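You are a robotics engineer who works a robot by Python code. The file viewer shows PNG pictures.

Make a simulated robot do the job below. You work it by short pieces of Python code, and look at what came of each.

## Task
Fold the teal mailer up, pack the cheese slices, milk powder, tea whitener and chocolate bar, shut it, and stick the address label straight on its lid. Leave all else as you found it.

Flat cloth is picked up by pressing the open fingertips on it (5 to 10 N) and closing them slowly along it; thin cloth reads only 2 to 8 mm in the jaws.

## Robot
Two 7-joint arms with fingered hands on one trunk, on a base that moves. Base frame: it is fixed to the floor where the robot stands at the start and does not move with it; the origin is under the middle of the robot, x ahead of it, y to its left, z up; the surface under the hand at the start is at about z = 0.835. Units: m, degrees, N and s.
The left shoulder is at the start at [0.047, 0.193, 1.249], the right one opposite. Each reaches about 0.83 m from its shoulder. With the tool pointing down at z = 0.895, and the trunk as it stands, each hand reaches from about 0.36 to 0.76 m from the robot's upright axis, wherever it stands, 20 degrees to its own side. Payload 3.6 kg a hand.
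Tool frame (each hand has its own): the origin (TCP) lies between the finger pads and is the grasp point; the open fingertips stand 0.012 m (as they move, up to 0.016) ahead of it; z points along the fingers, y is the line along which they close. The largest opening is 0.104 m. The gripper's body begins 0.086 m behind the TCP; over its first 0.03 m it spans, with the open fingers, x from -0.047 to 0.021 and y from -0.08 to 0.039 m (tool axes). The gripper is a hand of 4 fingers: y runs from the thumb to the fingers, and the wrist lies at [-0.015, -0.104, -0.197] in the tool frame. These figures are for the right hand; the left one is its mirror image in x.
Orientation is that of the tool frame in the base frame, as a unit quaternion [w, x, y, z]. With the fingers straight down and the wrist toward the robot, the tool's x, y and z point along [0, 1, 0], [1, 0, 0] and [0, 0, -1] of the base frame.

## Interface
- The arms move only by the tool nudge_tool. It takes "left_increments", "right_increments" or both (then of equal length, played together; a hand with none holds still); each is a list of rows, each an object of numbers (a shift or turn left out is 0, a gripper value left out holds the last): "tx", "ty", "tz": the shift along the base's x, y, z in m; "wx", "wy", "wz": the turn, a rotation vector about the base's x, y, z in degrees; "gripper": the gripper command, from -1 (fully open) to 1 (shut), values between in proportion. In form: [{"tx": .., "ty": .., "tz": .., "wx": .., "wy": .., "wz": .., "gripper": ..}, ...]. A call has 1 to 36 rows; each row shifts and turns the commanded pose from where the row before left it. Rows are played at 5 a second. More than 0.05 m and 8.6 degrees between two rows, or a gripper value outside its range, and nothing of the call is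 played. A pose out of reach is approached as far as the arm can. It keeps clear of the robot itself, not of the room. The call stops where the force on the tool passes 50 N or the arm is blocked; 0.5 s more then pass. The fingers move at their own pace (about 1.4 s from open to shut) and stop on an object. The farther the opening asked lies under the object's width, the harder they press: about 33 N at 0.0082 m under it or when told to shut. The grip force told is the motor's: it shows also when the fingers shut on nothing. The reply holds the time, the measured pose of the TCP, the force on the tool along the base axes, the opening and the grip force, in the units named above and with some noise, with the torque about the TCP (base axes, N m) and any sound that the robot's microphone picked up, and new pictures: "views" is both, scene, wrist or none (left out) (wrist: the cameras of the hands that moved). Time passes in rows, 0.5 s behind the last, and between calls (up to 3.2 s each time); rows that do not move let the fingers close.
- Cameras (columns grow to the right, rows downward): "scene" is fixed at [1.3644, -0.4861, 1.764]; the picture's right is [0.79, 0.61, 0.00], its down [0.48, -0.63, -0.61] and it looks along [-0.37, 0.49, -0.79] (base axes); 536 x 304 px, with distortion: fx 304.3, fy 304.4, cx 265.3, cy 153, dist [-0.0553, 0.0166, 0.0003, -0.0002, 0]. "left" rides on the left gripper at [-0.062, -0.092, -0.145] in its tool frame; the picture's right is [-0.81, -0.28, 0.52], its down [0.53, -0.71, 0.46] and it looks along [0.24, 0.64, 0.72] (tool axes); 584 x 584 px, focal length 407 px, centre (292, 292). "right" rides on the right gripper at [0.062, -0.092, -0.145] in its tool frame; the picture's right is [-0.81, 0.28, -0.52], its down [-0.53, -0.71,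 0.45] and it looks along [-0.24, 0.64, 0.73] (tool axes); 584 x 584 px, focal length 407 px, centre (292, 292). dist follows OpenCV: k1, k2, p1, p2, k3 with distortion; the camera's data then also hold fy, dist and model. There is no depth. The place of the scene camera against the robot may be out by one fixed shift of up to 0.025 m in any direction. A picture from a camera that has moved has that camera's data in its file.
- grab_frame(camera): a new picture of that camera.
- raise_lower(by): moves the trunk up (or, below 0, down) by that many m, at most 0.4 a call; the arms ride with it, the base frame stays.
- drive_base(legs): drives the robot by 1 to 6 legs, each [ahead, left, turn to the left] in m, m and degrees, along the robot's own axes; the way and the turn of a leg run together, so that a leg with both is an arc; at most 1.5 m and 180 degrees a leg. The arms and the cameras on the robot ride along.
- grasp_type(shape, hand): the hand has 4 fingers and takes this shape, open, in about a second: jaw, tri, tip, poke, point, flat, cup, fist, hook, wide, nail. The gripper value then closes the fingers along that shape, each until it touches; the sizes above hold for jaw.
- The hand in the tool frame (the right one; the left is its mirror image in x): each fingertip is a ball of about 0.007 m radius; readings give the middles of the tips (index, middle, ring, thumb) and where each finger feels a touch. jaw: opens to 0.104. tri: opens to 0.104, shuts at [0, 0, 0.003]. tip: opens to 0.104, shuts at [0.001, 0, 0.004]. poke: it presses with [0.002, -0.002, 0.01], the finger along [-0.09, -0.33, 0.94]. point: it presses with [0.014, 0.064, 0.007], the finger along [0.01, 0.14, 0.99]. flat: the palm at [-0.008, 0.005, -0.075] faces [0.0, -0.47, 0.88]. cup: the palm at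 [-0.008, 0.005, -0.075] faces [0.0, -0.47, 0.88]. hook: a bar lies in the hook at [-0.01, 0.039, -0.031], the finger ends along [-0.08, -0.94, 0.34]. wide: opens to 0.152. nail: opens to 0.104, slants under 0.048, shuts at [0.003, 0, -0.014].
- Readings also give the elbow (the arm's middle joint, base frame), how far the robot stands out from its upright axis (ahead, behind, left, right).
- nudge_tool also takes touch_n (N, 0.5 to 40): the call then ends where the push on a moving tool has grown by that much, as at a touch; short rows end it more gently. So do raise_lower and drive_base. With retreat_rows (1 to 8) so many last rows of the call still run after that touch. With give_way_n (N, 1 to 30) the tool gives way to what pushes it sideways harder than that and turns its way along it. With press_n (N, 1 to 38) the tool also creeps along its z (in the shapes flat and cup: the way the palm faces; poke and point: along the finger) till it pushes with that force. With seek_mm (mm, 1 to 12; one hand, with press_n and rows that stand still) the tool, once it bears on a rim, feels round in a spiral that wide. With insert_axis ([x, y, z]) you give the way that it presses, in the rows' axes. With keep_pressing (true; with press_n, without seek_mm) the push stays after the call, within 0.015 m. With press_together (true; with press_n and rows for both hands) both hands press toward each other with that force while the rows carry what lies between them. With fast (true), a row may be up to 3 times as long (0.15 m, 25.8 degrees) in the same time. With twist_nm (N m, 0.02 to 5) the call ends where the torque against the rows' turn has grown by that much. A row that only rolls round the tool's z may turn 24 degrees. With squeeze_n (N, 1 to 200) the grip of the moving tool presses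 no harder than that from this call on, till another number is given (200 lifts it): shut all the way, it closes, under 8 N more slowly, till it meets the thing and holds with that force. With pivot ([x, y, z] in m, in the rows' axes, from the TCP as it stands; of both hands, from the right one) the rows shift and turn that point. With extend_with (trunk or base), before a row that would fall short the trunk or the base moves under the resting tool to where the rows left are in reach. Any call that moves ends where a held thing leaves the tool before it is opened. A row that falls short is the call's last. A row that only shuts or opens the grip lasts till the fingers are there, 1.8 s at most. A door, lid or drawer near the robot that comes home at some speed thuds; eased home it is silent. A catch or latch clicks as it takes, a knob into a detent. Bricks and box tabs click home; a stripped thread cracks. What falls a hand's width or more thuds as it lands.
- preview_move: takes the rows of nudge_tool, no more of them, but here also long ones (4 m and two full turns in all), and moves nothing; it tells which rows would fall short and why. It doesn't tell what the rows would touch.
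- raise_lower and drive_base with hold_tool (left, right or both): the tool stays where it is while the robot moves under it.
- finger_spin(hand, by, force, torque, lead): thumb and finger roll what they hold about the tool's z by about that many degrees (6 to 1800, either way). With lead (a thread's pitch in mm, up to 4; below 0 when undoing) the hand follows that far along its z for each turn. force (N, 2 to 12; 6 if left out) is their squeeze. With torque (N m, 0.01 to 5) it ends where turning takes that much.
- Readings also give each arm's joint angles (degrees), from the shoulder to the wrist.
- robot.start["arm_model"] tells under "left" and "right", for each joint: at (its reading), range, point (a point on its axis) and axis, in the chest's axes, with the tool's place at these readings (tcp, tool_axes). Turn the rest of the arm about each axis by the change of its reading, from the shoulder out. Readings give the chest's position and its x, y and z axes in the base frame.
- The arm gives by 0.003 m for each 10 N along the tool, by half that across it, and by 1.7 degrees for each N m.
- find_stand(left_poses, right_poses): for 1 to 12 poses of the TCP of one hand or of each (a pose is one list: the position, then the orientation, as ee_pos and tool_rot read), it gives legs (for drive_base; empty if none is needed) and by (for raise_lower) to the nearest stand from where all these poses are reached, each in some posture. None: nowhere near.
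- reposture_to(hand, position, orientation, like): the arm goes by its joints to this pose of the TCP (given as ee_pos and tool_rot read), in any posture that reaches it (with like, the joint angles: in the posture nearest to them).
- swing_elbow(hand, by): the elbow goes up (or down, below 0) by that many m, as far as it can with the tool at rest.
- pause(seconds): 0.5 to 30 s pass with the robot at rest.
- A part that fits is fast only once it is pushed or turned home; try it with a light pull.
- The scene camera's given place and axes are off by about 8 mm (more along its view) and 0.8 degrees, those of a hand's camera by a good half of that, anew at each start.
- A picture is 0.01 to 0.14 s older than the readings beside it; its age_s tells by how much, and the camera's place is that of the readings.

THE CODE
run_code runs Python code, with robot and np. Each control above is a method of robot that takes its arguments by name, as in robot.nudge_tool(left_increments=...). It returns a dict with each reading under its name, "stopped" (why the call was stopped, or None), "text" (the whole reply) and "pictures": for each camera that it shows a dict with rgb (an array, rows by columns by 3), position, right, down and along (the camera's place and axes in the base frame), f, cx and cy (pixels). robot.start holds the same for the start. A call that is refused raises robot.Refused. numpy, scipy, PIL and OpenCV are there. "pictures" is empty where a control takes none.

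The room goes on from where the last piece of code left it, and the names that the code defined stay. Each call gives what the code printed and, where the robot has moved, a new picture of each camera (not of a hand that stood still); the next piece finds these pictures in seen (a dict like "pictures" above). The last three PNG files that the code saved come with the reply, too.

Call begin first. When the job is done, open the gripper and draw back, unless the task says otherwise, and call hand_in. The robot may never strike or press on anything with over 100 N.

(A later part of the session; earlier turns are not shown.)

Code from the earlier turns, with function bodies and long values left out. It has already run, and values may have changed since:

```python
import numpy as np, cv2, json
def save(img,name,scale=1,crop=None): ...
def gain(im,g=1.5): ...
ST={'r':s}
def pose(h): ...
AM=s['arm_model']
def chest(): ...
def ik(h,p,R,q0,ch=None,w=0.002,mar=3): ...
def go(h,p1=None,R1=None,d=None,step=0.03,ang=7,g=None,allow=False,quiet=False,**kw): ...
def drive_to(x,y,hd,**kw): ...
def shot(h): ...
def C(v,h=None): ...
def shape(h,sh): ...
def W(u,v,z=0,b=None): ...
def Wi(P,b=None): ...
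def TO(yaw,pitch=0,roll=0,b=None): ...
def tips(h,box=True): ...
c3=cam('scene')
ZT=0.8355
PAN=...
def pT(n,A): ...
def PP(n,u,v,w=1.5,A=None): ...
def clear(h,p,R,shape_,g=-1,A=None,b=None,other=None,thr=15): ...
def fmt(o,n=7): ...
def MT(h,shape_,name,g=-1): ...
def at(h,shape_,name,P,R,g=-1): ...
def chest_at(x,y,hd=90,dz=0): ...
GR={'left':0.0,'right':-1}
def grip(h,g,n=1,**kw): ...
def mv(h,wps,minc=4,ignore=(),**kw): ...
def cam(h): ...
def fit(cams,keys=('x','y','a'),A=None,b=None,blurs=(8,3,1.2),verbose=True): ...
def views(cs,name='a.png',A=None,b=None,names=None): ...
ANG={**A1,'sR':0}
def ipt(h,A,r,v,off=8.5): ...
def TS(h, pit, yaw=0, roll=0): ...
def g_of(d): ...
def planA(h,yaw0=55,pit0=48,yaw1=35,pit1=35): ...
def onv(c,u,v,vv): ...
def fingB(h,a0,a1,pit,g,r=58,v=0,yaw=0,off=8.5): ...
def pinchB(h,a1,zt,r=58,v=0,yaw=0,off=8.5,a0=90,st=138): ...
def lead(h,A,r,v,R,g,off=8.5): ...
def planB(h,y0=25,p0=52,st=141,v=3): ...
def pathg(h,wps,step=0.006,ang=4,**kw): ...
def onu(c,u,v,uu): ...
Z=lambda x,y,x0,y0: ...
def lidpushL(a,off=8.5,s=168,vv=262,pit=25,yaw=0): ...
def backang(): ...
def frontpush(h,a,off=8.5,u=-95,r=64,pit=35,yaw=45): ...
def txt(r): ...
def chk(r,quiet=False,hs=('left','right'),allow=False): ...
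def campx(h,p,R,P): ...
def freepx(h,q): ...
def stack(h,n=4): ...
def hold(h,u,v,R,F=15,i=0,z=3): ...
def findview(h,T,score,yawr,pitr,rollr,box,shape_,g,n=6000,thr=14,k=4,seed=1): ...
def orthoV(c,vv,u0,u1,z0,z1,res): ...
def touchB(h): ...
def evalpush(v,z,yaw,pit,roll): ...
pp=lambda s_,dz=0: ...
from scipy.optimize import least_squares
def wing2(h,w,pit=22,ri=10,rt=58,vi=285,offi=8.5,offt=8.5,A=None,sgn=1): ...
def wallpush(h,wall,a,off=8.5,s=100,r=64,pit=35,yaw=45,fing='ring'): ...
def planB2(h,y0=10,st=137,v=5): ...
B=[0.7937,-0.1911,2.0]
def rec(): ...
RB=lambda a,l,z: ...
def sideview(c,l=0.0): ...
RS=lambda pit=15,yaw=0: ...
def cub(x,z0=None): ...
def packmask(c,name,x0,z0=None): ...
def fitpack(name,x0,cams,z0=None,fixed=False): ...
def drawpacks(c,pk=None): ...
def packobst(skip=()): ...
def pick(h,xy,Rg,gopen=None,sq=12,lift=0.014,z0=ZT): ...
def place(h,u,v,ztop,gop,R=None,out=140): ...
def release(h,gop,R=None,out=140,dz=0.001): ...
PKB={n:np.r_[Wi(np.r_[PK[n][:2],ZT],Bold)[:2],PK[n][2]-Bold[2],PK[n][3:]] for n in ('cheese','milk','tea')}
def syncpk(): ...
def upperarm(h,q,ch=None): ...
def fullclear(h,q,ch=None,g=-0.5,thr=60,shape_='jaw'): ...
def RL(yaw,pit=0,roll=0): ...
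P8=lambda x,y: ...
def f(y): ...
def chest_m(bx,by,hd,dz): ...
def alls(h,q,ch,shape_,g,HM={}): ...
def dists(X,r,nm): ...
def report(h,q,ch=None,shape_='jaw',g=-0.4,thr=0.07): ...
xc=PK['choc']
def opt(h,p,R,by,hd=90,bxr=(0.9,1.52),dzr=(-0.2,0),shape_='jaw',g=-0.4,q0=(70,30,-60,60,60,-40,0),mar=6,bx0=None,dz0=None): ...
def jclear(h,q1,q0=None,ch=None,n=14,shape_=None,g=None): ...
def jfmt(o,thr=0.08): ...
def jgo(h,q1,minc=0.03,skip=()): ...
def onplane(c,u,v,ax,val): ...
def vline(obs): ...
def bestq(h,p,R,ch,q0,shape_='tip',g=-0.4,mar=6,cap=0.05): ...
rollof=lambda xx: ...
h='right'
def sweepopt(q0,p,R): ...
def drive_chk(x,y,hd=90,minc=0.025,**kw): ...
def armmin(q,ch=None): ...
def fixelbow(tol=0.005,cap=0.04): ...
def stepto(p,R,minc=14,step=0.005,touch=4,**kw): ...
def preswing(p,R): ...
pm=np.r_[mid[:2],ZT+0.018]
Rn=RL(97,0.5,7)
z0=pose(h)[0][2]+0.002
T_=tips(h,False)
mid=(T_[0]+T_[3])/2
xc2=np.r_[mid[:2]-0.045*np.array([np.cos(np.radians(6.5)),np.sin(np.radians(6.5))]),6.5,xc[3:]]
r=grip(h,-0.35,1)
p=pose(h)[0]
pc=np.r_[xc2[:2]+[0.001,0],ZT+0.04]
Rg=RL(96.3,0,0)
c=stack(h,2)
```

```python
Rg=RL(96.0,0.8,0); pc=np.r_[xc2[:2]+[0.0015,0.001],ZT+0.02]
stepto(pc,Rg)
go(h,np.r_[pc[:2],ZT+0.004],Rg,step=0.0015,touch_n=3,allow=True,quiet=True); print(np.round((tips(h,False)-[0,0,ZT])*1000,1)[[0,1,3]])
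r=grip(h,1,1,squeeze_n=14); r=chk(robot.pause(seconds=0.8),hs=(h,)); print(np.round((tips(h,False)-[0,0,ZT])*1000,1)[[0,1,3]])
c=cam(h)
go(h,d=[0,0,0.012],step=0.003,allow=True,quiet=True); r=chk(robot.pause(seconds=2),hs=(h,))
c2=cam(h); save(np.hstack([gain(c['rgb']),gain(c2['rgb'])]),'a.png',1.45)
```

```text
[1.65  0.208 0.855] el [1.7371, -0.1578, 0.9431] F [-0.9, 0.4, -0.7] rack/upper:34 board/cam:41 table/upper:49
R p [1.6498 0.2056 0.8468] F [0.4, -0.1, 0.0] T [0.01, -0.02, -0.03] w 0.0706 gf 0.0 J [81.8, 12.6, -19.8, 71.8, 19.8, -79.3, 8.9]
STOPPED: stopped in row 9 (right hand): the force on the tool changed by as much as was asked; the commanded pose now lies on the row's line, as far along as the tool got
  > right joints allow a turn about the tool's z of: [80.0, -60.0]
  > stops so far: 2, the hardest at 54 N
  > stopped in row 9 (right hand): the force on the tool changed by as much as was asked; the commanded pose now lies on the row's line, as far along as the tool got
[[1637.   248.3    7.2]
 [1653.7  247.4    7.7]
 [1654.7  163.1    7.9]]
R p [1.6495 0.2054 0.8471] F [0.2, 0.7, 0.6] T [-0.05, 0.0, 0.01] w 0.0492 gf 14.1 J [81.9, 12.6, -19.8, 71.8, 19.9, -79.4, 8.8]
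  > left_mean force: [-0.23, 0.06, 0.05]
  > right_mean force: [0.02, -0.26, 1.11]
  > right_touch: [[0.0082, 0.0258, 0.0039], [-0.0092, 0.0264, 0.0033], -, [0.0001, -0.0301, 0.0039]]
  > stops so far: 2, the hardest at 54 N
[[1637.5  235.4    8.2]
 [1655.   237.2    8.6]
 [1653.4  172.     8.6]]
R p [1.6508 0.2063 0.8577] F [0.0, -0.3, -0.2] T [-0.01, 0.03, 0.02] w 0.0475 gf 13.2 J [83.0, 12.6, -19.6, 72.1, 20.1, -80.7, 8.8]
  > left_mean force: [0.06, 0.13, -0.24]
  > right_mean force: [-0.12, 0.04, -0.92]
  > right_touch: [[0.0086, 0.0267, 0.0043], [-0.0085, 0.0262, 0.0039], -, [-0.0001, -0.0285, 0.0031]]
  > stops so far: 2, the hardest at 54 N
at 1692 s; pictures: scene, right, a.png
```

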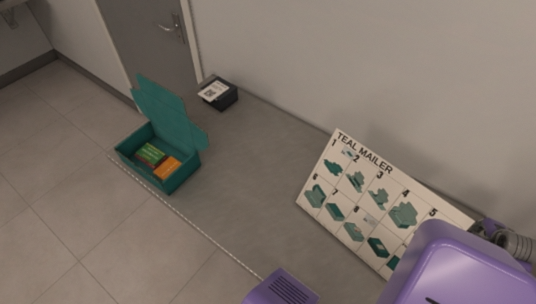

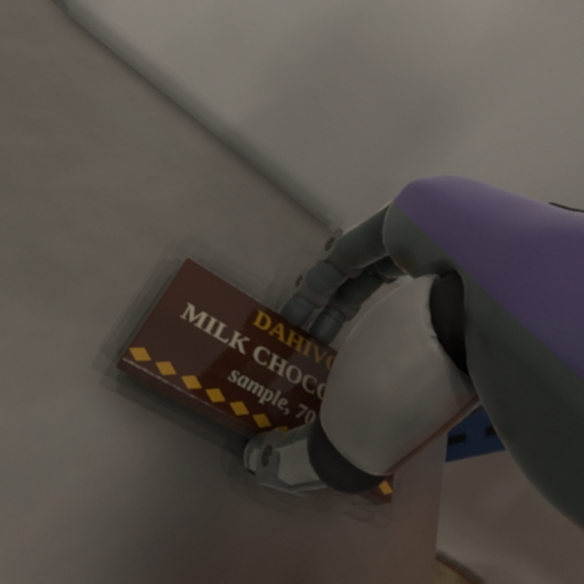

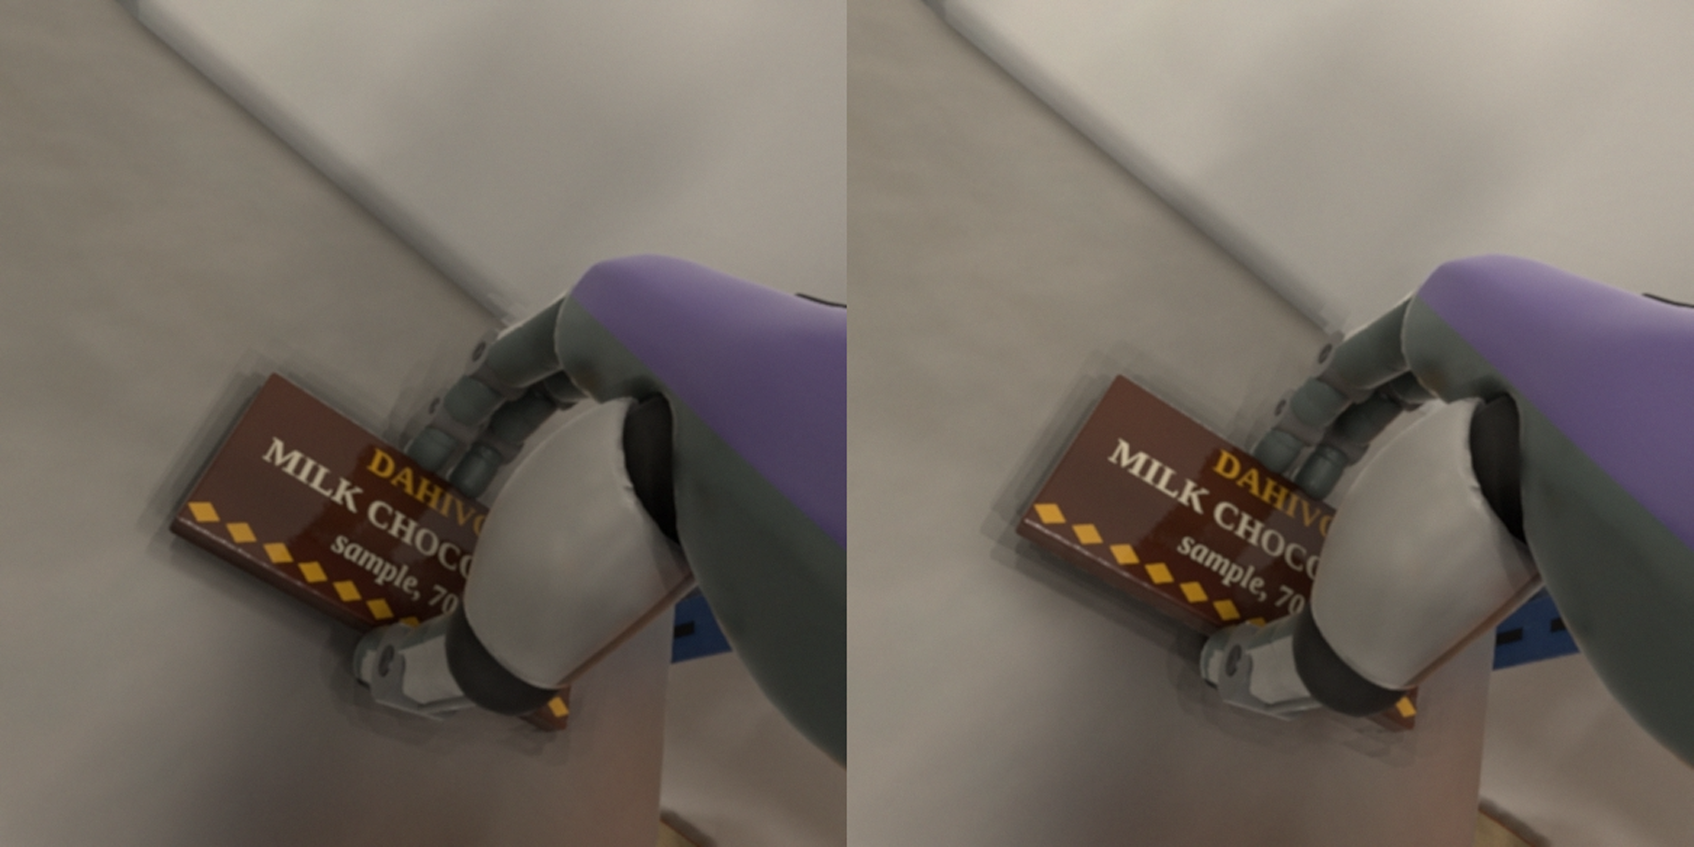

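```python
GR[h]=g_of(66)
stepto([1.662,0.212,ZT+0.026],RL(94,0.8,2)); 
q=ST['r']['right_joint angles']
drive_chk(1.486,-0.58,minc=0.018); print(ST['r']['right_grip_width'],ST['r']['right_touch'])
drive_chk(1.486,-0.70,minc=0.018); print(ST['r']['right_grip_width'],ST['r']['right_touch'])
drive_chk(1.486,-0.88,minc=0.018); print(ST['r']['right_grip_width'],ST['r']['right_touch'],pose(h)[0])
c3=cam(h); save(np.hstack([gain(c2['rgb']),gain(c3['rgb'])]),'a.png',1.45)
```

```text
[1.661 0.213 0.862] el [1.7385, -0.1561, 0.9441] F [-0.1, -0.7, -0.7] rack/upper:30
table/middle_tip@0.38:17 rack/upper@0.0:30 board/cam@0.62:32 wall/palm@0.0:67
Traceback (most recent call last):
  File "code248", line 4, in <module>
    drive_chk(1.486,-0.58,minc=0.018); print(ST['r']['right_grip_width'],ST['r']['right_touch'])
    ~~~~~~~~~^^^^^^^^^^^^^^^^^^^^^^^^
  File "code234", line 8, in drive_chk
    if o[0][0]<minc: raise Stop('too close')
                     ^^^^^^^^^^^^^^^^^^^^^^^
Stop: too close
at 1693 s; pictures: scene, right
```

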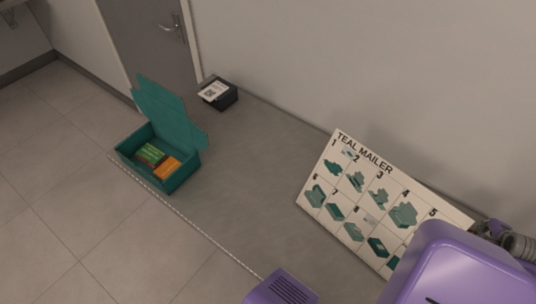

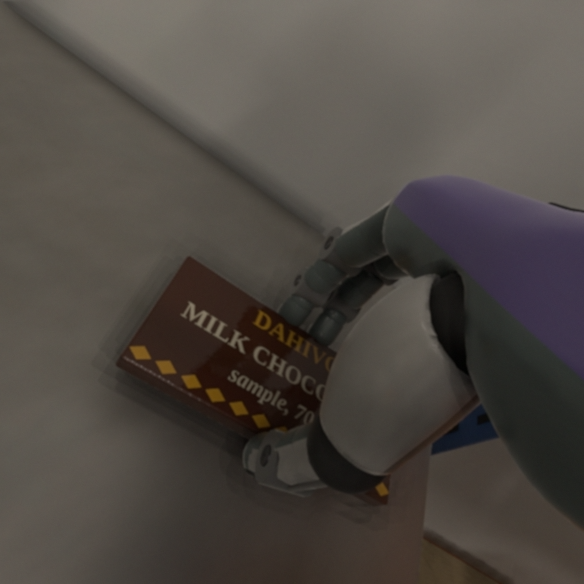

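```python
for yy in (-0.58,-0.70,-0.88):
    drive_chk(1.486,yy,minc=0.013); print(ST['r']['right_grip_width'],ST['r']['right_touch'],pose(h)[0])
c3=cam(h); save(np.hstack([gain(c2['rgb']),gain(c3['rgb'])]),'a.png',1.45)
```

```text
table/middle_tip@0.38:17 rack/upper@0.0:30 board/cam@0.62:32 wall/palm@0.0:67
base [1.4889, -0.5771, 89.9] [0.77, 0.288, 0.48, 0.319]
0.047 [[0.0088, 0.0254, 0.0039], [-0.0096, 0.0256, 0.004], None, [0.0005, -0.029, 0.0032]] [1.6615 0.1279 0.8629]
table/middle_tip@0.38:16 board/cam@0.0:38 rack/forearm@0.0:45
base [1.4897, -0.6966, 90.2] [0.77, 0.288, 0.48, 0.319]
0.047 [[0.0095, 0.0248, 0.0042], [-0.0083, 0.025, 0.0039], None, [0.0005, -0.03, 0.0031]] [1.6589 0.0072 0.864 ]
table/middle_tip@0.38:16 rack/forearm@0.0:67
base [1.4803, -0.8857, 89.7] [0.77, 0.288, 0.48, 0.319]
0.047 [[0.0086, 0.0249, 0.004], [-0.0094, 0.0249, 0.0039], None, [-0.0004, -0.0304, 0.0028]] [ 1.6593 -0.1817  0.863 ]
at 1702 s; pictures: scene, right, left, a.png
```

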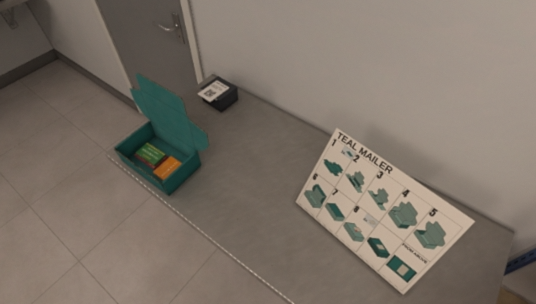

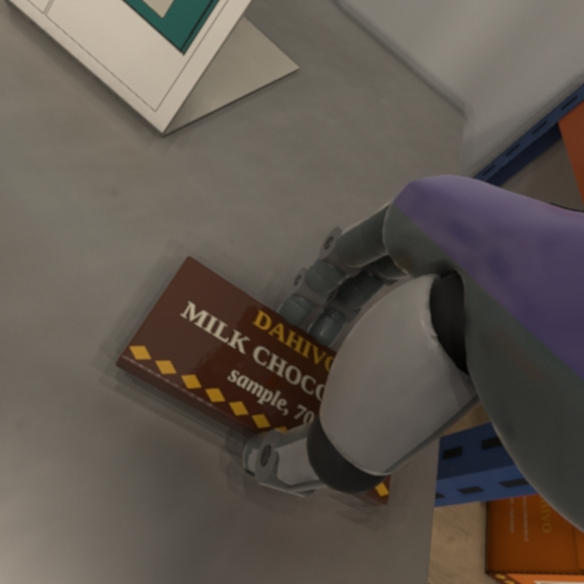

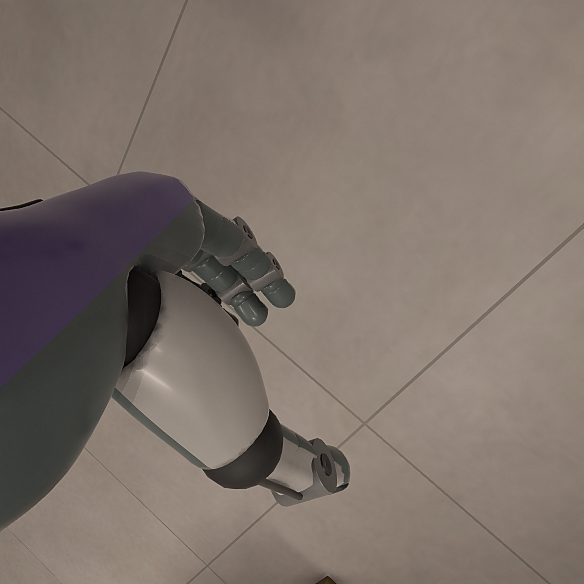

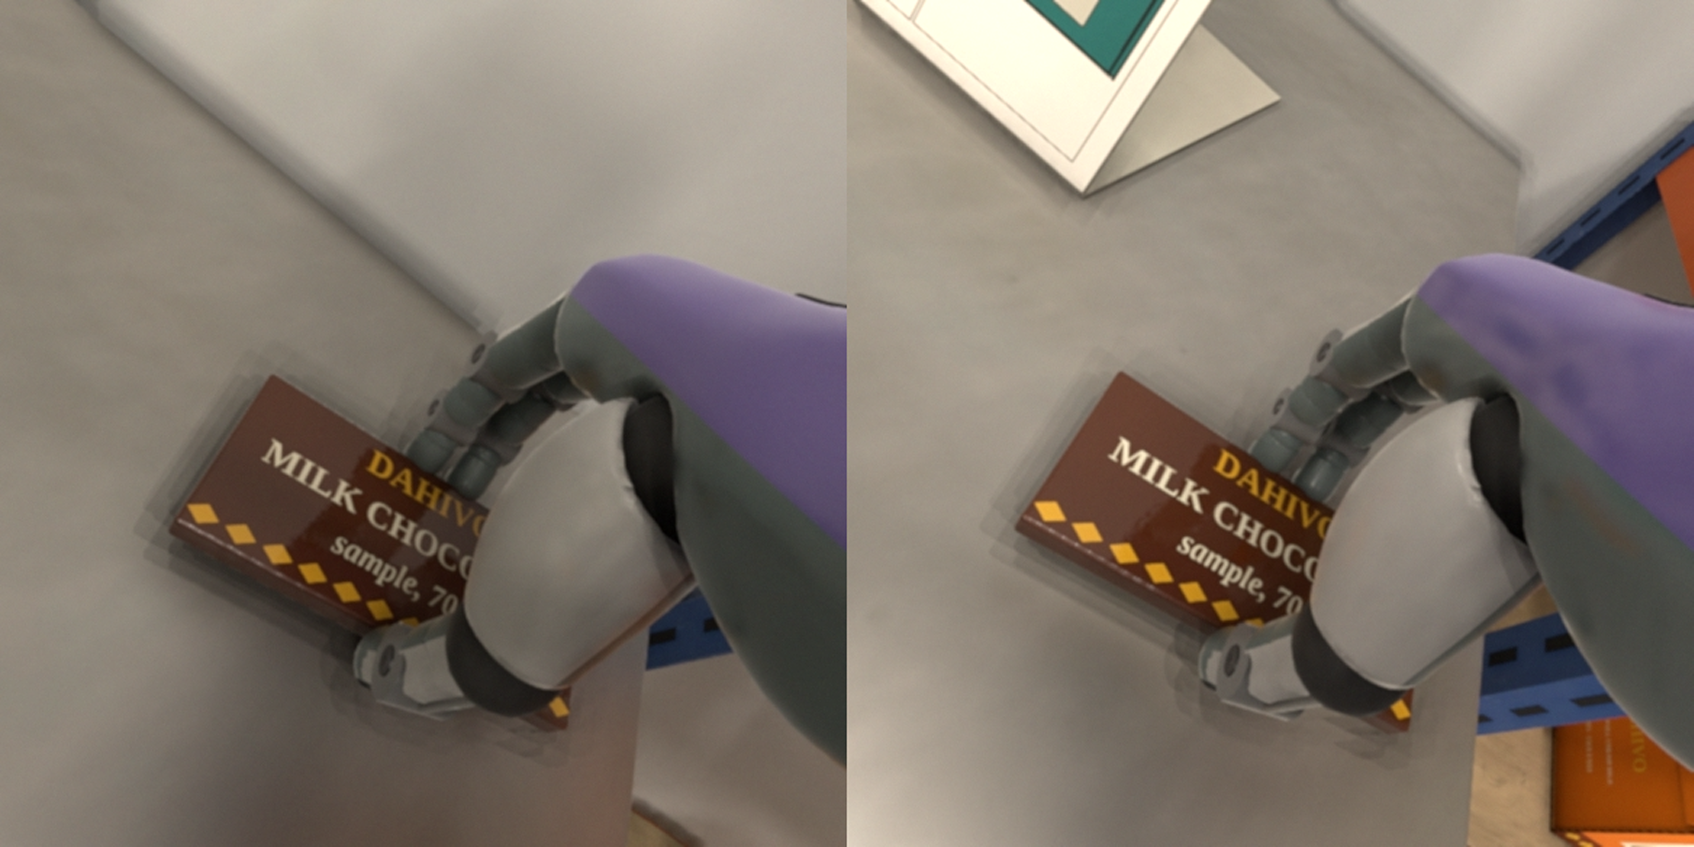

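```python
drive_to(0.78,-0.885,90,touch_n=4); print(ST['r']['right_grip_width'],pose(h)[0])
go(h,[pose(h)[0][0],-0.20,ZT+0.05],RL(92.3,0.8,0),step=0.008,quiet=True)
r=chk(robot.raise_lower(by=0.07),hs=(h,))
drive_to(0.78,-0.77,90,hold_tool='right')
r=chk(robot.raise_lower(by=0.06),hs=(h,)); print(r['trunk travel'] if 'trunk travel' in r else [k for k in r if 'trunk' in k],chest()[0],Wi(pose(h)[0]))
```

```text
base [0.7818, -0.8817, 90.0] [0.771, 0.288, 0.48, 0.319]
0.0477 [ 0.9571 -0.1808  0.8639]
R p [ 0.9577 -0.2004  0.9542] F [0.5, 0.5, 0.1] T [0.03, 0.01, 0.01] w 0.0477 gf 13.7 J [78.9, 10.8, -15.3, 73.9, 15.6, -85.4, 9.3]
  > right_touch: [[0.0102, 0.0254, 0.0046], [-0.0085, 0.0265, 0.0043], -, [-0.0004, -0.0289, 0.0029]]
  > stops so far: 2, the hardest at 54 N
base [0.7819, -0.7767, 89.9] [0.639, 0.288, 0.48, 0.334]
R p [ 0.9583 -0.2014  1.0116] F [1.1, -0.8, -1.9] T [-0.01, 0.02, 0.01] w 0.0472 gf 14.3 J [56.7, 15.2, -13.4, 101.5, 16.4, -97.4, 14.1]
  > right_touch: [[0.0084, 0.0264, 0.0044], [-0.0077, 0.025, 0.0031], -, [0.0006, -0.0297, 0.0028]]
  > stops so far: 2, the hardest at 54 N
['trunk travel left (down, up)'] [ 0.7813 -0.7498  1.2587] [328.65893121 -24.22422931 176.1       ]
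at 1724 s; pictures: scene, right, left
```

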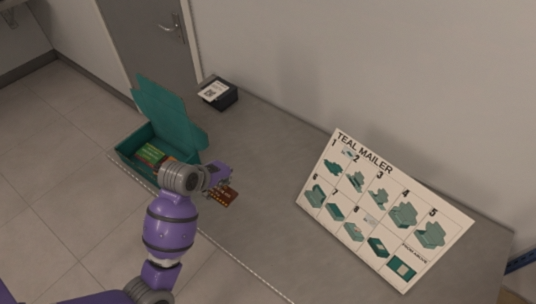

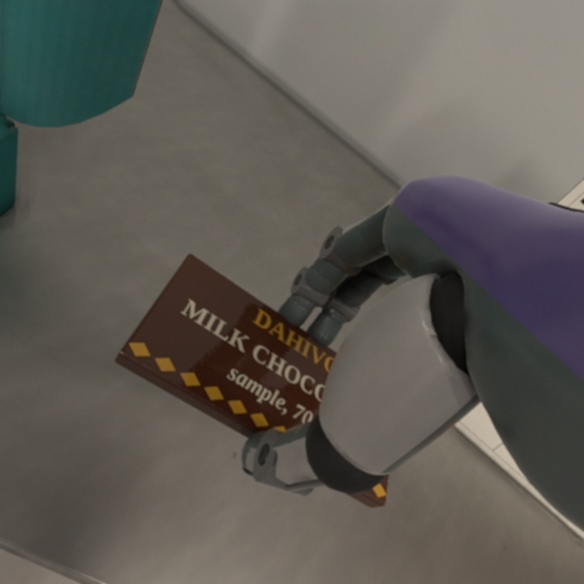

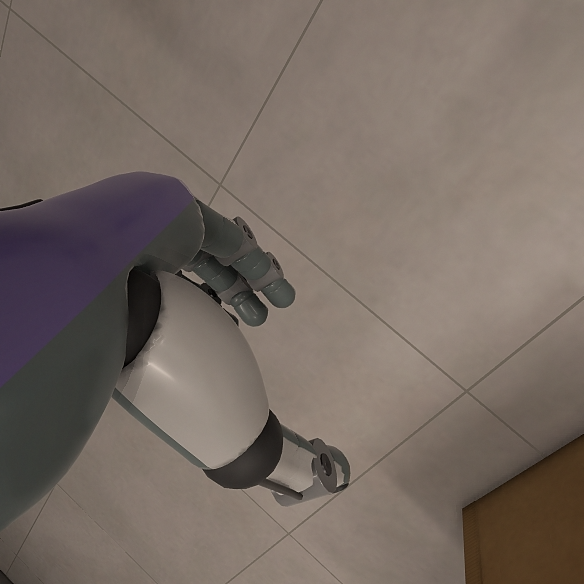

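```python
go(h,[0.955,-0.205,ZT+0.125],TO(90,0.8),step=0.012,quiet=True)
drive_to(0.55,-0.775,90,touch_n=4); print(Wi(pose(h)[0]),ST['r']['right_grip_width'])
R=TO(90,0.8)
mv(h,[(W(-38,0,120),R)],step=0.012)
c=cam(h)
go(h,W(-38,0,62),R,step=0.005,touch_n=2.5,quiet=True)
go(h,W(-38,0,38),R,step=0.002,touch_n=1.5,allow=True,quiet=True)
print('down',np.round(Wi(pose(h)[0]),1),tips(h)[:,2]); c2=cam(h); save(np.hstack([drawpacks(c),drawpacks(c2)]),'a.png')
```

```text
base [0.5518, -0.7769, 90.4] [0.635, 0.288, 0.48, 0.332]
[ 89.02974511 -17.6247468  128.8       ] 0.0476
right clear: 
R p [ 0.5903 -0.1929  0.8802] F [0.0, 0.9, 0.9] T [-0.02, 0.01, 0.03] w 0.0472 gf 13.1 J [57.0, 12.1, -42.5, 84.9, 9.8, -76.0, 39.6]
STOPPED: stopped in row 11 (right hand): the force on the tool changed by as much as was asked; the commanded pose now lies on the row's line, as far along as the tool got
  > right_touch: [[0.0089, 0.0256, 0.0042], [-0.0093, 0.025, 0.0038], -, [-0.0001, -0.0299, 0.0024]]
  > right joints allow a turn about the tool's z of: [90.0, -100.0]
  > stops so far: 2, the hardest at 54 N
  > stopped in row 11 (right hand): the force on the tool changed by as much as was asked; the commanded pose now lies on the row's line, as far along as the tool got
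down [-38.7  -0.8  44.7] [ 40.7  41.2 110.   40.4]
at 1739 s; pictures: scene, right, left, a.png
```

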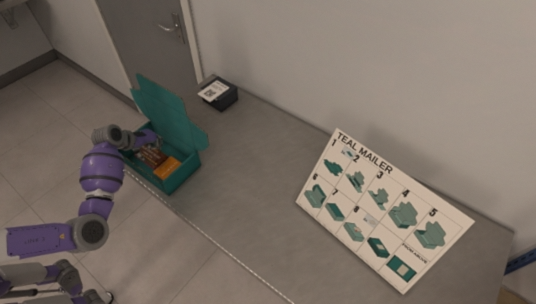

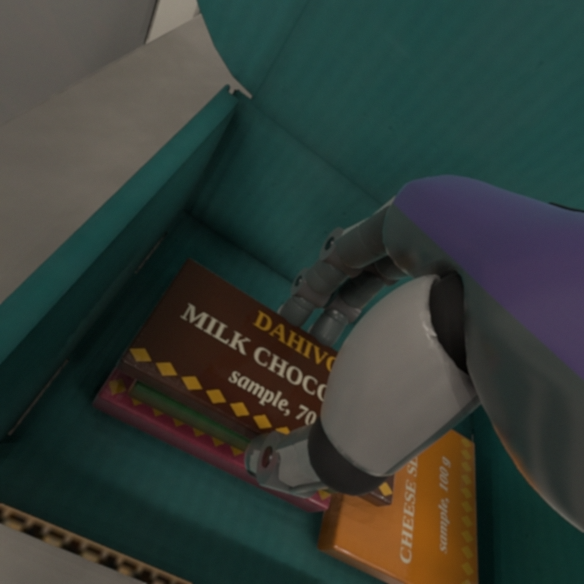

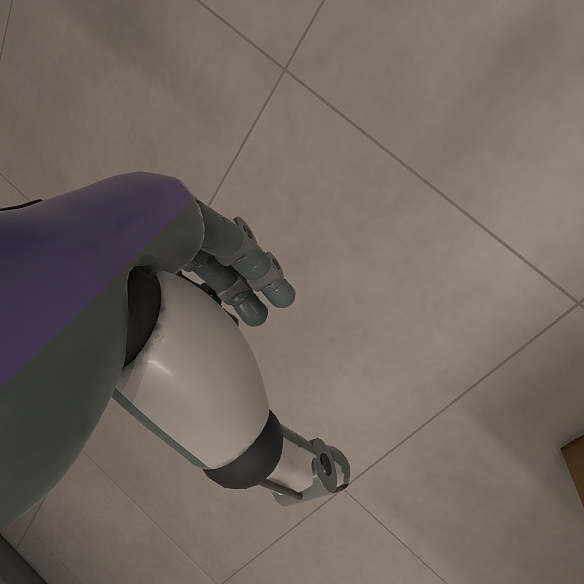

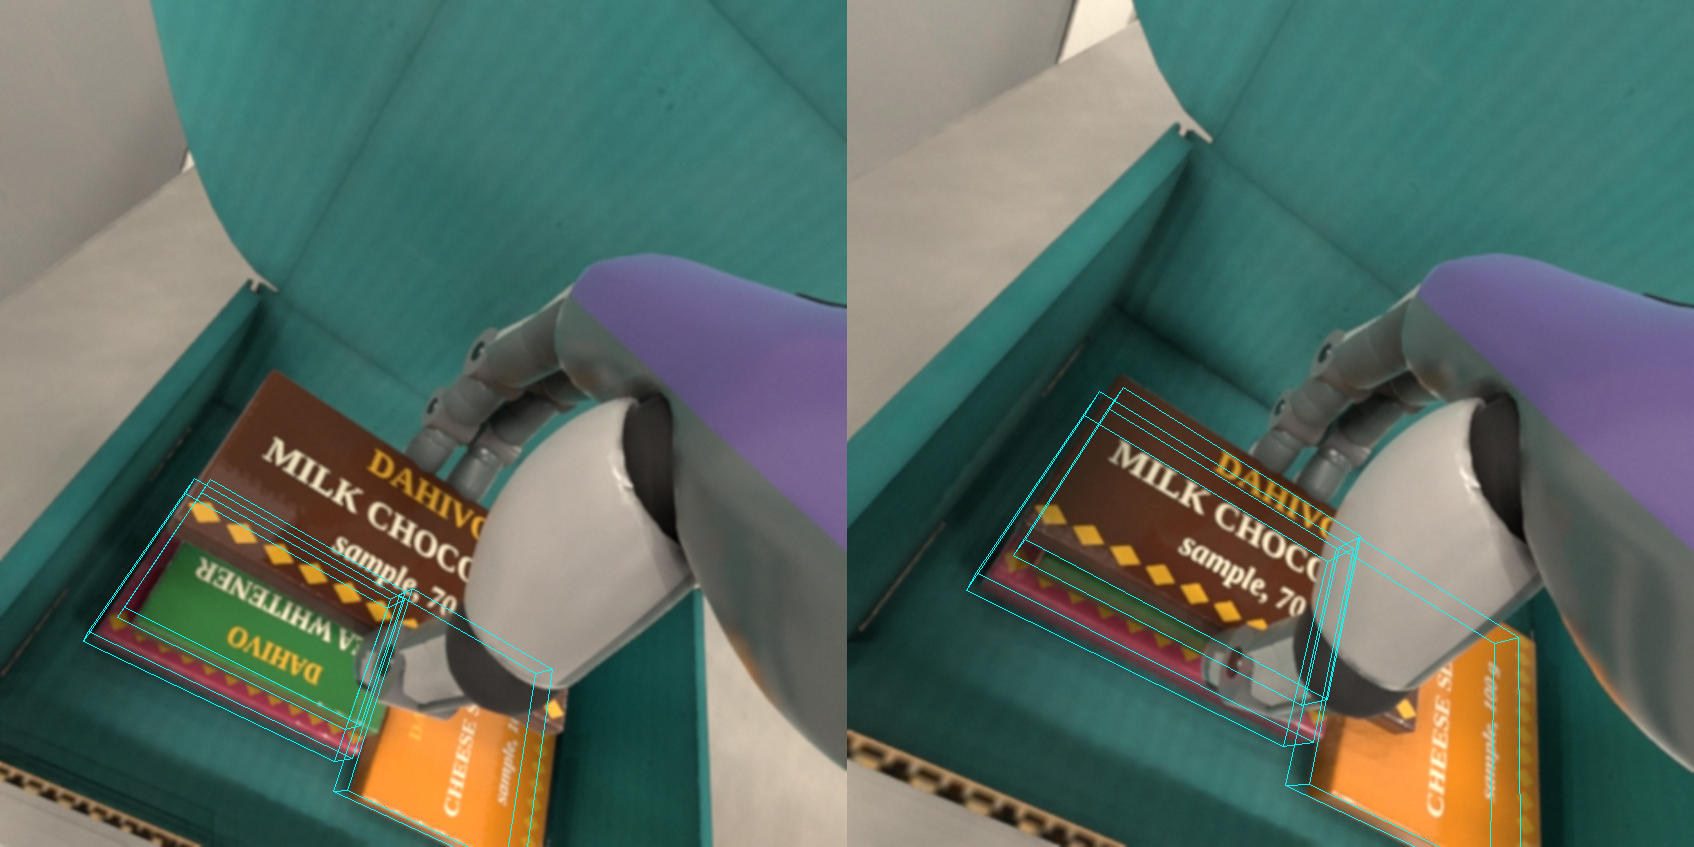

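```python
release(h,-0.45,R=TO(90),out=150)
c=stack(h,2)
mv(h,[(W(60,-110,195),RS(15))],step=0.025)
drive_to(0.63,-0.93,90,touch_n=5)
qL0=[24.7,20.5,-2.8,138.8,11.9,-89.5,17.1]
jgo('left',qL0,0.05)
save(gain(c['rgb']),'a.png',1.45)
for n in ('back','lid','tuck','wR','wL','front'): print(n,PAN[n][:3],np.round(np.array(PAN[n][3]),0).tolist())
```

```text
R p [ 0.5911 -0.193   0.8808] F [-0.2, -0.2, -0.6] T [0.04, -0.01, -0.04] w 0.0764 gf 0.1 J [57.3, 12.1, -42.3, 84.7, 10.3, -76.3, 39.2]
  > left_mean force: [0.34, 0.15, -0.01]
  > right_mean force: [-0.11, 0.05, -0.35]
  > right joints allow a turn about the tool's z of: [90.0, -100.0]
  > stops so far: 2, the hardest at 54 N
right clear: 
base [0.6258, -0.9297, 89.9] [0.538, 0.288, 0.48, 0.426]
jclear 
L p [ 0.4201 -0.4801  1.0019] F [-0.1, 0.7, 0.6] T [-0.01, -0.01, -0.01] w 0.0692 gf 0.1 J [26.6, 34.7, -10.3, 138.7, 15.9, -85.6, 31.6]
  > stops so far: 2, the hardest at 54 N
back ('base', (0, 81.5), (1, 0)) [[-126.0, 82.0], [-126.0, 164.0], [126.0, 164.0], [126.0, 82.0]]
lid ('back', (0, 164), (1, 0)) [[-118, 164], [-118, 324], [118, 324], [118, 164]]
tuck ('lid', (0, 324), (1, 0)) [[-113, 324], [-113, 385], [-108, 396], [-98, 400], [98, 400], [108, 396], [113, 385], [113, 324]]
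wR ('lid', (118, 0), (0, -1)) [[118, 166], [135, 170], [155, 184], [172, 205], [189, 233], [189, 292], [118, 317]]
wL ('lid', (-118, 0), (0, 1)) [[-118, 166], [-135, 170], [-155, 184], [-172, 205], [-189, 233], [-189, 292], [-118, 317]]
front ('base', (0, -81.5), (-1, 0)) [[-126.0, -82.0], [-126.0, -162.0], [-11.0, -162.0], [-8.0, -155.0], [0.0, -152.0], [8.0, -155.0], [11.0, -162.0], [126.0, -162.0], [126.0, -82.0]]
at 1752 s; pictures: scene, right, left, a.png
```

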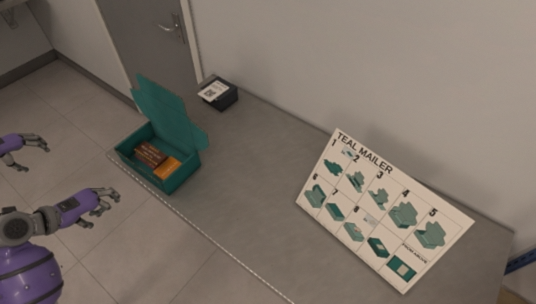

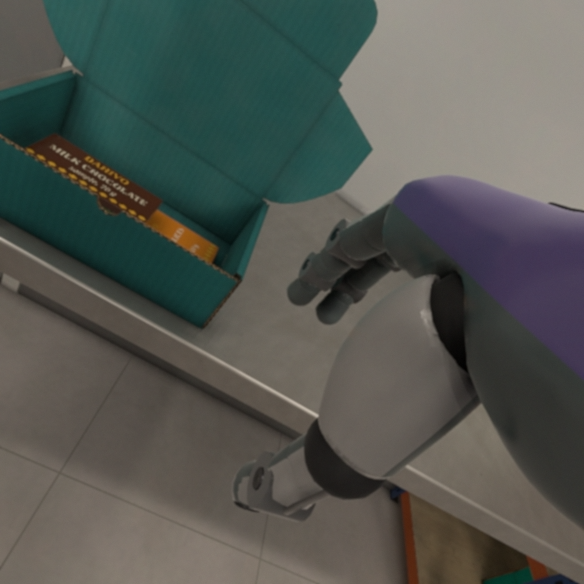

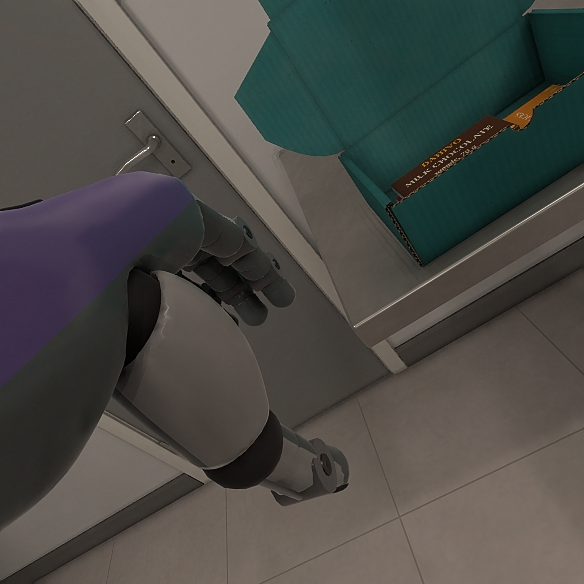

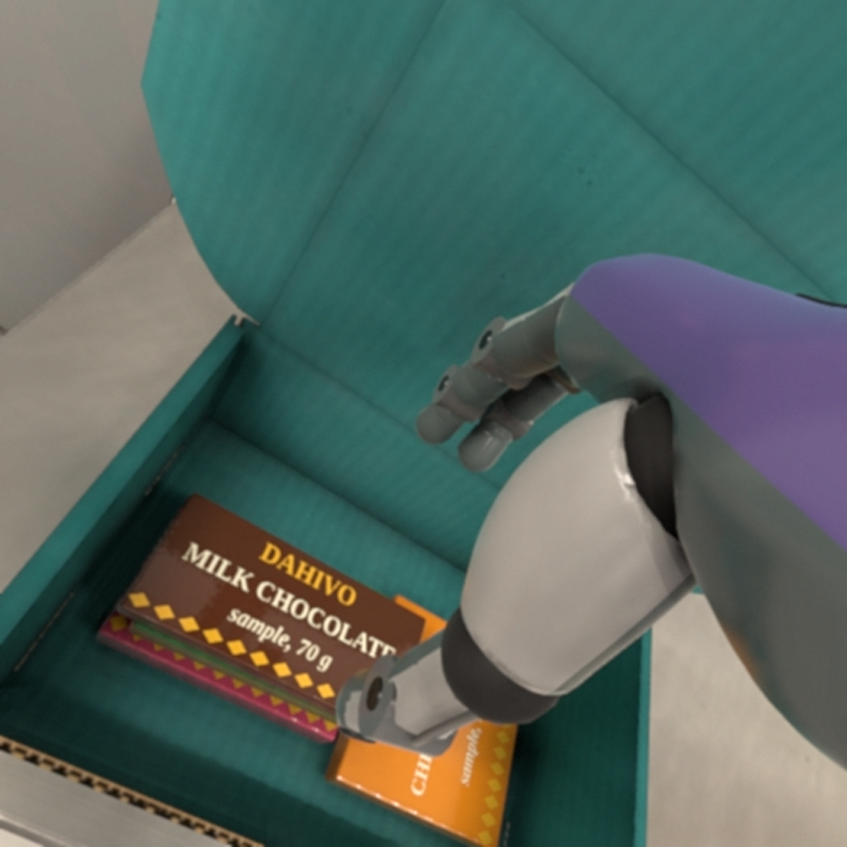

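```python
PKB['choc']=np.array([-38,-1,0,124,54,9,ZT+0.033])
drive_to(0.63,-0.80,90,touch_n=5)
cl=stack('left',3); cr=stack('right',3); s=C(shot('scene'),'scene')
A2,b2=fit([cl,cr],keys=('x','y','a','lid','back','tuck','wR','wL','front'),blurs=(3,1.5,1.0)); views([cl,cr],A=A2,b=b2)
```

```text
base [0.6315, -0.7982, 89.9] [0.538, 0.26, 0.438, 0.426]
fit [ 0.6274 -0.1905  2.3188] {'front': 88.8, 'back': 86.1, 'wR': -3.5, 'lid': 1.9, 'efL': 90.0, 'efR': 90.0, 'ebR': 90.0, 'sR': 90.0, 'ebL': 90.0, 'sL': 90.0, 'tL': 88.0, 'iL': 92.0, 'tR': 90.0, 'iR': 90.0, 'tuck': -3.3, 'wL': 1.3}
at 1756 s; pictures: scene, right, left, a.png
```

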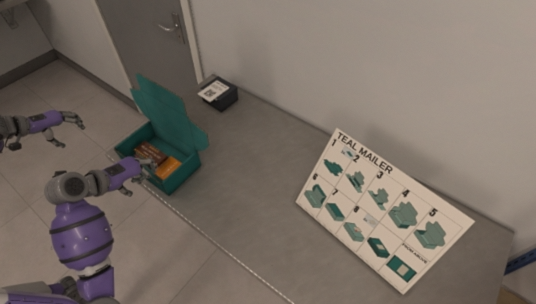

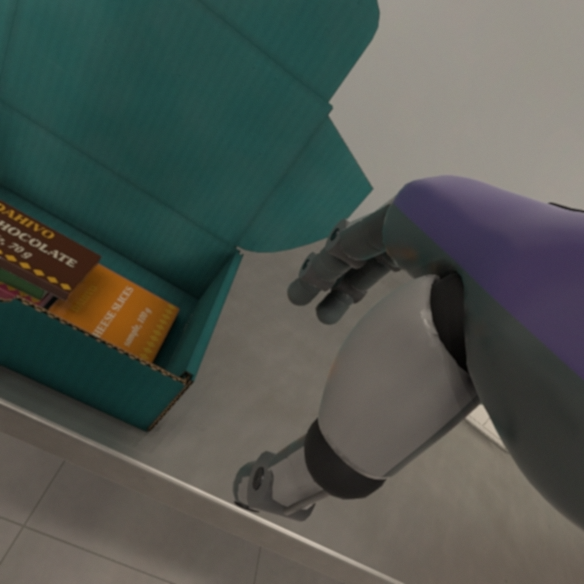

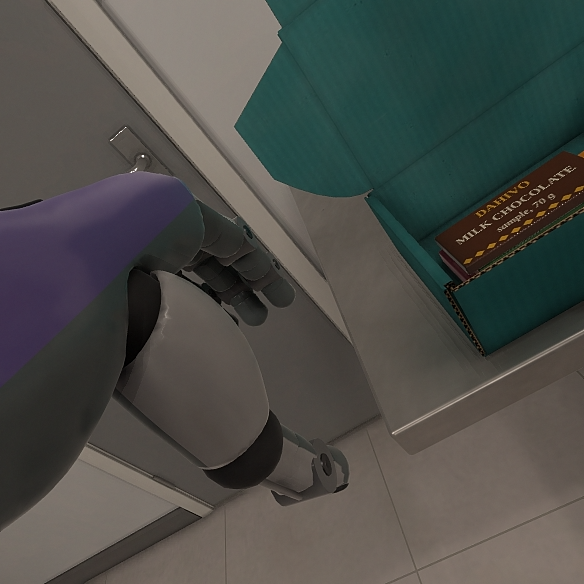

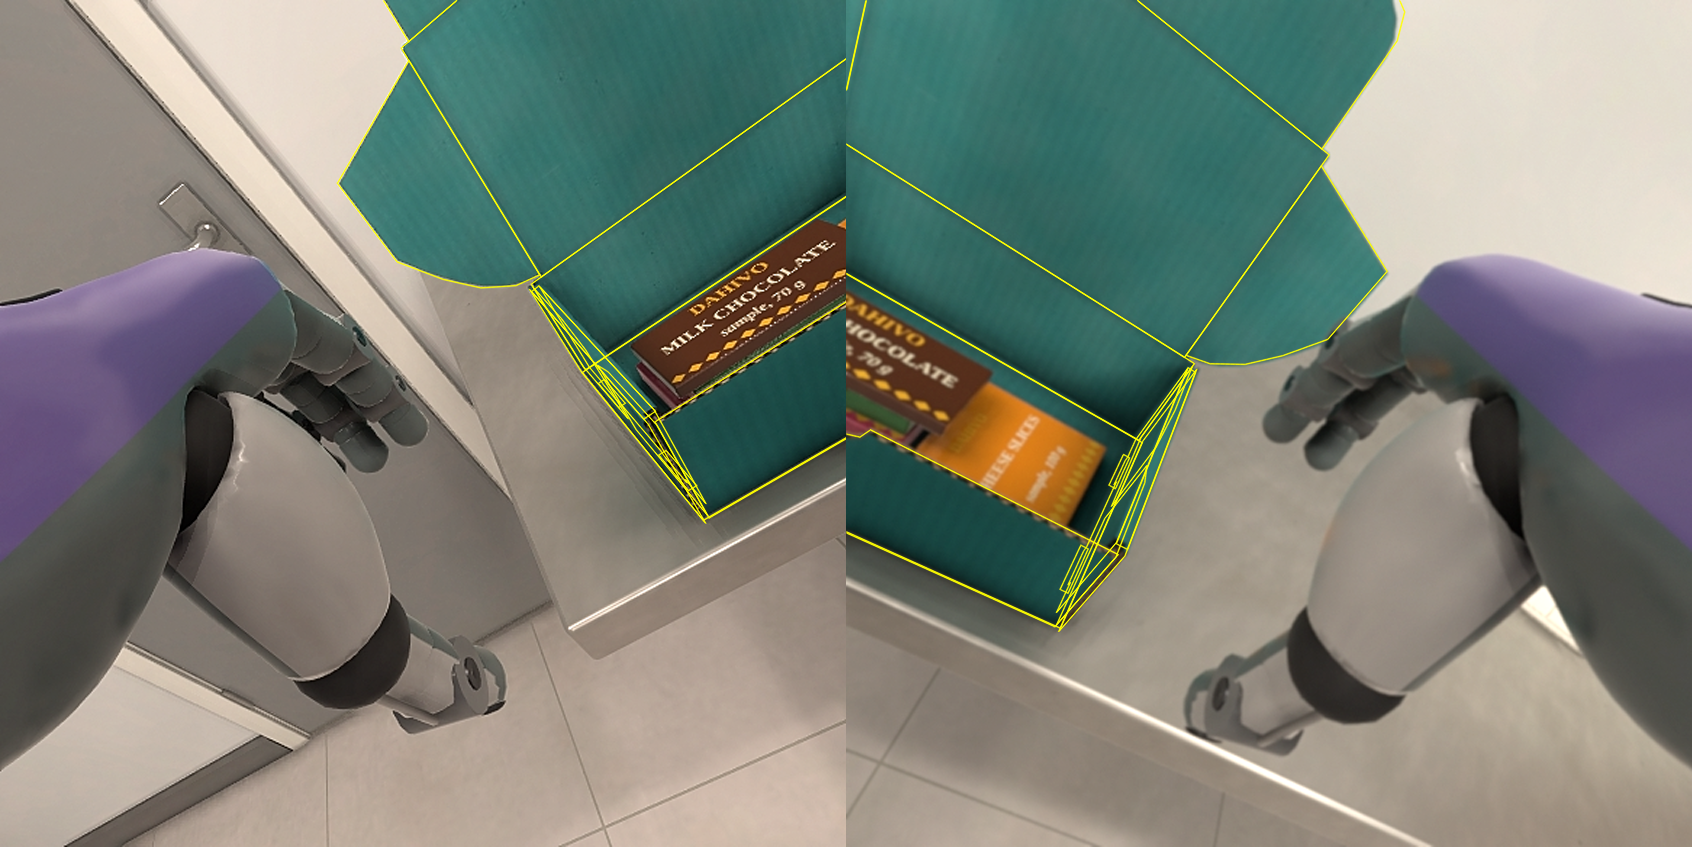

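```python
ANG.update(A2); B[:]=b2; syncpk()
def wingF(h,w,pit=22,ri=26,rt=60,di=122,offi=8.5,offt=8.5,A=None,roll=0,sh='tip',g=None):
    S='R' if h=='right' else 'L'; sg=1 if h=='right' else -1
    A={**(A or ANG),'w'+S:w}; Rp,t=pT('w'+S,A)
    Pi=PP('w'+S,sg*(118+ri),164+di,1.5+offi,A)
    def mk(x): return at(h,sh,'index',W(*Pi),TS(h,pit,x[0],roll),x[1] if g is None else g)
    def f(x):
        p,R=mk(x); L=(Wi(p+R@MT(h,sh,'thumb',x[1] if g is None else g))-t)@Rp
        return [(abs(L[0])-118-rt)*(g is None),L[2]-1.5+offt]
    x=least_squares(f,[w-25.01,0.4],diff_step=1e-3).x
    p,R=mk(x); L=(Wi(p+R@MT(h,sh,'thumb',x[1] if g is None else g))-t)@Rp
    return (p,R,float(x[1] if g is None else g),A),(round(x[0]),round(abs(L[0])-118),round(L[1]-164))
for pit,ri,di,roll in ((22,26,122,0),(10,30,128,0),(30,22,125,0),(22,22,130,10),(22,22,130,-10)):
    print('--',pit,ri,di,roll)
    for w in (0,60,90,115):
        (p,R,g,A),inf=wingF('right',w,pit,ri,60,di,roll=roll)
        print(w,inf,round(g,2),np.round(Wi(p)),fmt(clear('right',p,R,'tip',g,A=A,thr=10)))
```

```text
-- 22 26 122 0
0 (-24, 60, 108) 0.49 [162.  92. 202.] 0:wR/thumb_tip 0:wR/index_tip 1:wR/index 1:wR/thumb 3:wR/middle
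60 (36, 60, 107) 0.48 [141.  54. 203.] 0:wR/thumb_tip 0:wR/index_tip 1:wR/index 1:wR/thumb 4:wR/middle
90 (65, 60, 106) 0.48 [119.  47. 203.] 0:wR/index_tip 0:wR/thumb_tip 0:wR/index 2:wR/thumb 4:wR/middle
115 (90, 60, 106) 0.48 [100.  51. 202.] 0:wR/thumb_tip 0:wR/index_tip 0:wR/index 2:wR/thumb 3:wR/middle 5:tuck/index 5:lid/index
-- 10 30 128 0
0 (-28, 60, 124) 0.6 [163.  92. 213.] 0:wR/index_tip 0:wR/thumb_tip 1:wR/thumb 1:wR/index 7:wR/middle 7:lid/middle
60 (32, 60, 122) 0.6 [141.  53. 214.] 0:wR/thumb_tip 0:wR/index_tip 1:wR/index 1:wR/thumb 7:wR/middle 9:lid/middle
90 (62, 60, 122) 0.6 [119.  46. 214.] 0:wR/thumb_tip 0:wR/index_tip 1:wR/index 1:wR/thumb 7:wR/middle 8:tuck/index 8:tuck/middle
115 (87, 60, 122) 0.6 [100.  50. 213.] -2:tuck/index 0:wR/thumb_tip 0:wR/index_tip 0:lid/index 1:wR/index 2:wR/thumb 6:tuck/middle
-- 30 22 125 0
0 (-22, 60, 103) 0.36 [160.  92. 201.] 0:wR/index_tip 0:wR/thumb_tip 0:wR/index 1:wR/thumb 6:wR/middle
60 (38, 60, 101) 0.35 [140.  55. 201.] 0:wR/thumb_tip 0:wR/index_tip 0:wR/index 1:wR/thumb 6:wR/middle
90 (68, 60, 100) 0.34 [119.  49. 201.] 0:wR/index_tip 0:wR/thumb_tip 0:wR/index 1:wR/thumb 6:wR/middle
115 (92, 60, 100) 0.34 [101.  52. 201.] 0:wR/index 0:wR/index_tip 0:wR/thumb_tip 2:wR/thumb 6:wR/middle 7:lid/index 8:lid/index_tip
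-- 22 22 130 10
0 (-18, 60, 115) 0.42 [160.  92. 210.] 0:wR/thumb_tip 0:wR/index_tip 0:wR/thumb 1:wR/index
60 (42, 60, 114) 0.41 [139.  55. 210.] 0:wR/thumb_tip 0:wR/index_tip 0:wR/thumb 1:wR/index
90 (71, 60, 113) 0.41 [118.  49. 210.] 0:wR/thumb_tip 0:wR/index_tip 0:wR/thumb 1:wR/index
115 (96, 60, 113) 0.41 [100.  53. 210.] 0:wR/thumb_tip 0:wR/index_tip 0:wR/thumb 1:wR/index 2:tuck/index 2:lid/index 8:lid/index_tip
-- 22 22 130 -10
0 (-26, 60, 115) 0.42 [160.  93. 209.] -1:wR/index 0:wR/thumb_tip 0:wR/index_tip 2:wR/thumb 8:wR/middle 9:lid/index 9:lid/middle
60 (34, 60, 113) 0.41 [140.  56. 210.] -1:wR/index 0:wR/index_tip 0:wR/thumb_tip 2:wR/thumb 8:wR/middle 10:lid/index
90 (64, 60, 113) 0.4 [120.  50. 210.] -1:wR/index 0:wR/thumb_tip 0:wR/index_tip 2:wR/thumb 8:tuck/index 8:lid/index 8:wR/middle
115 (88, 60, 113) 0.4 [102.  53. 209.] -1:wR/index 0:wR/index_tip 0:wR/thumb_tip 2:wR/thumb 3:tuck/index 3:lid/index 8:lid/index_tip
at 1756 s; pictures: none, as the robot has not moved
```

```python
KW=dict(pit=27,ri=24,di=131,roll=2)
PW=[wingF('right',w,**KW)[0] for w in (-8,20,45,70,95,118)]
for p,R,g,A in PW[::5]: print(fmt(clear('right',p,R,'tip',g,A=A,thr=10)))
def chain_ik(h,poses,ch,q0):
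    out=[];q=np.array(q0,float); rg=np.array(AM[h]['range'])
    for p,R in poses:
        q,e1,e2=ik(h,p,R,q,ch,mar=2); out.append((q,e1,e2,np.minimum(q-rg[:,0],rg[:,1]-q).min()))
    return out
for bx_,by_,hd in ((0.63,-0.70,90),(0.70,-0.68,90),(0.78,-0.68,90),(0.78,-0.64,90),(0.86,-0.66,105),(0.92,-0.62,115),(0.95,-0.66,115)):
    ch=chest_at(bx_,by_,hd); o=chain_ik('right',[w[:2] for w in PW[::-1]],ch,[60,40,-50,125,20,-100,40])
    print(bx_,by_,hd,[(round(e1),round(m)) for q,e1,e2,m in o],np.round(o[0][0]),np.round(o[-1][0]))
```

```text
0:wR/index_tip 0:wR/thumb_tip 1:wR/index 1:wR/thumb
0:wR/index_tip 0:wR/thumb_tip 0:wR/index 1:wR/thumb 6:lid/index 6:tuck/index 9:lid/index_tip
0.63 -0.7 90 [(0, 27), (0, 27), (0, 40), (0, 47), (0, 15), (63, 3)] [ 62.  29. -49. 117.  -0. -84.  54.] [ 102.   15.  -75.   11.  131. -112. -116.]
0.7 -0.68 90 [(0, 23), (0, 24), (0, 33), (0, 56), (0, 26), (43, 6)] [ 65.  20. -56. 115.  -7. -92.  58.] [ 101.    9.  -69.   11.  127. -109. -112.]
0.78 -0.68 90 [(0, 20), (0, 30), (0, 35), (0, 53), (0, 33), (42, 9)] [ 69.   7. -62. 105. -11. -95.  61.] [ 100.    2.  -63.   11.  122. -104. -108.]
0.78 -0.64 90 [(0, 13), (0, 22), (0, 26), (0, 44), (0, 38), (16, 9)] [  67.    7.  -65.  113.  -13. -102.   62.] [ 100.    2.  -64.   11.  123. -106. -107.]
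0.86 -0.66 105 [(0, 8), (0, 25), (0, 24), (0, 38), (0, 47), (2, 10)] [  69.    9.  -62.  106.  -15. -107.   67.] [  98.    9.  -47.   12.  110. -104. -103.]
0.92 -0.62 115 [(0, 2), (0, 18), (0, 16), (0, 25), (0, 47), (0, 22)] [  61.    4.  -55.  107.  -30. -113.   60.] [ 76.  27. -31.  60. 106. -93. -76.]
0.95 -0.66 115 [(0, 6), (0, 23), (0, 27), (0, 37), (0, 57), (0, 20)] [  73.    6.  -62.   95.  -16. -109.   72.] [ 90.  17. -40.  30. 108. -95. -91.]
at 1756 s; pictures: none, as the robot has not moved
```

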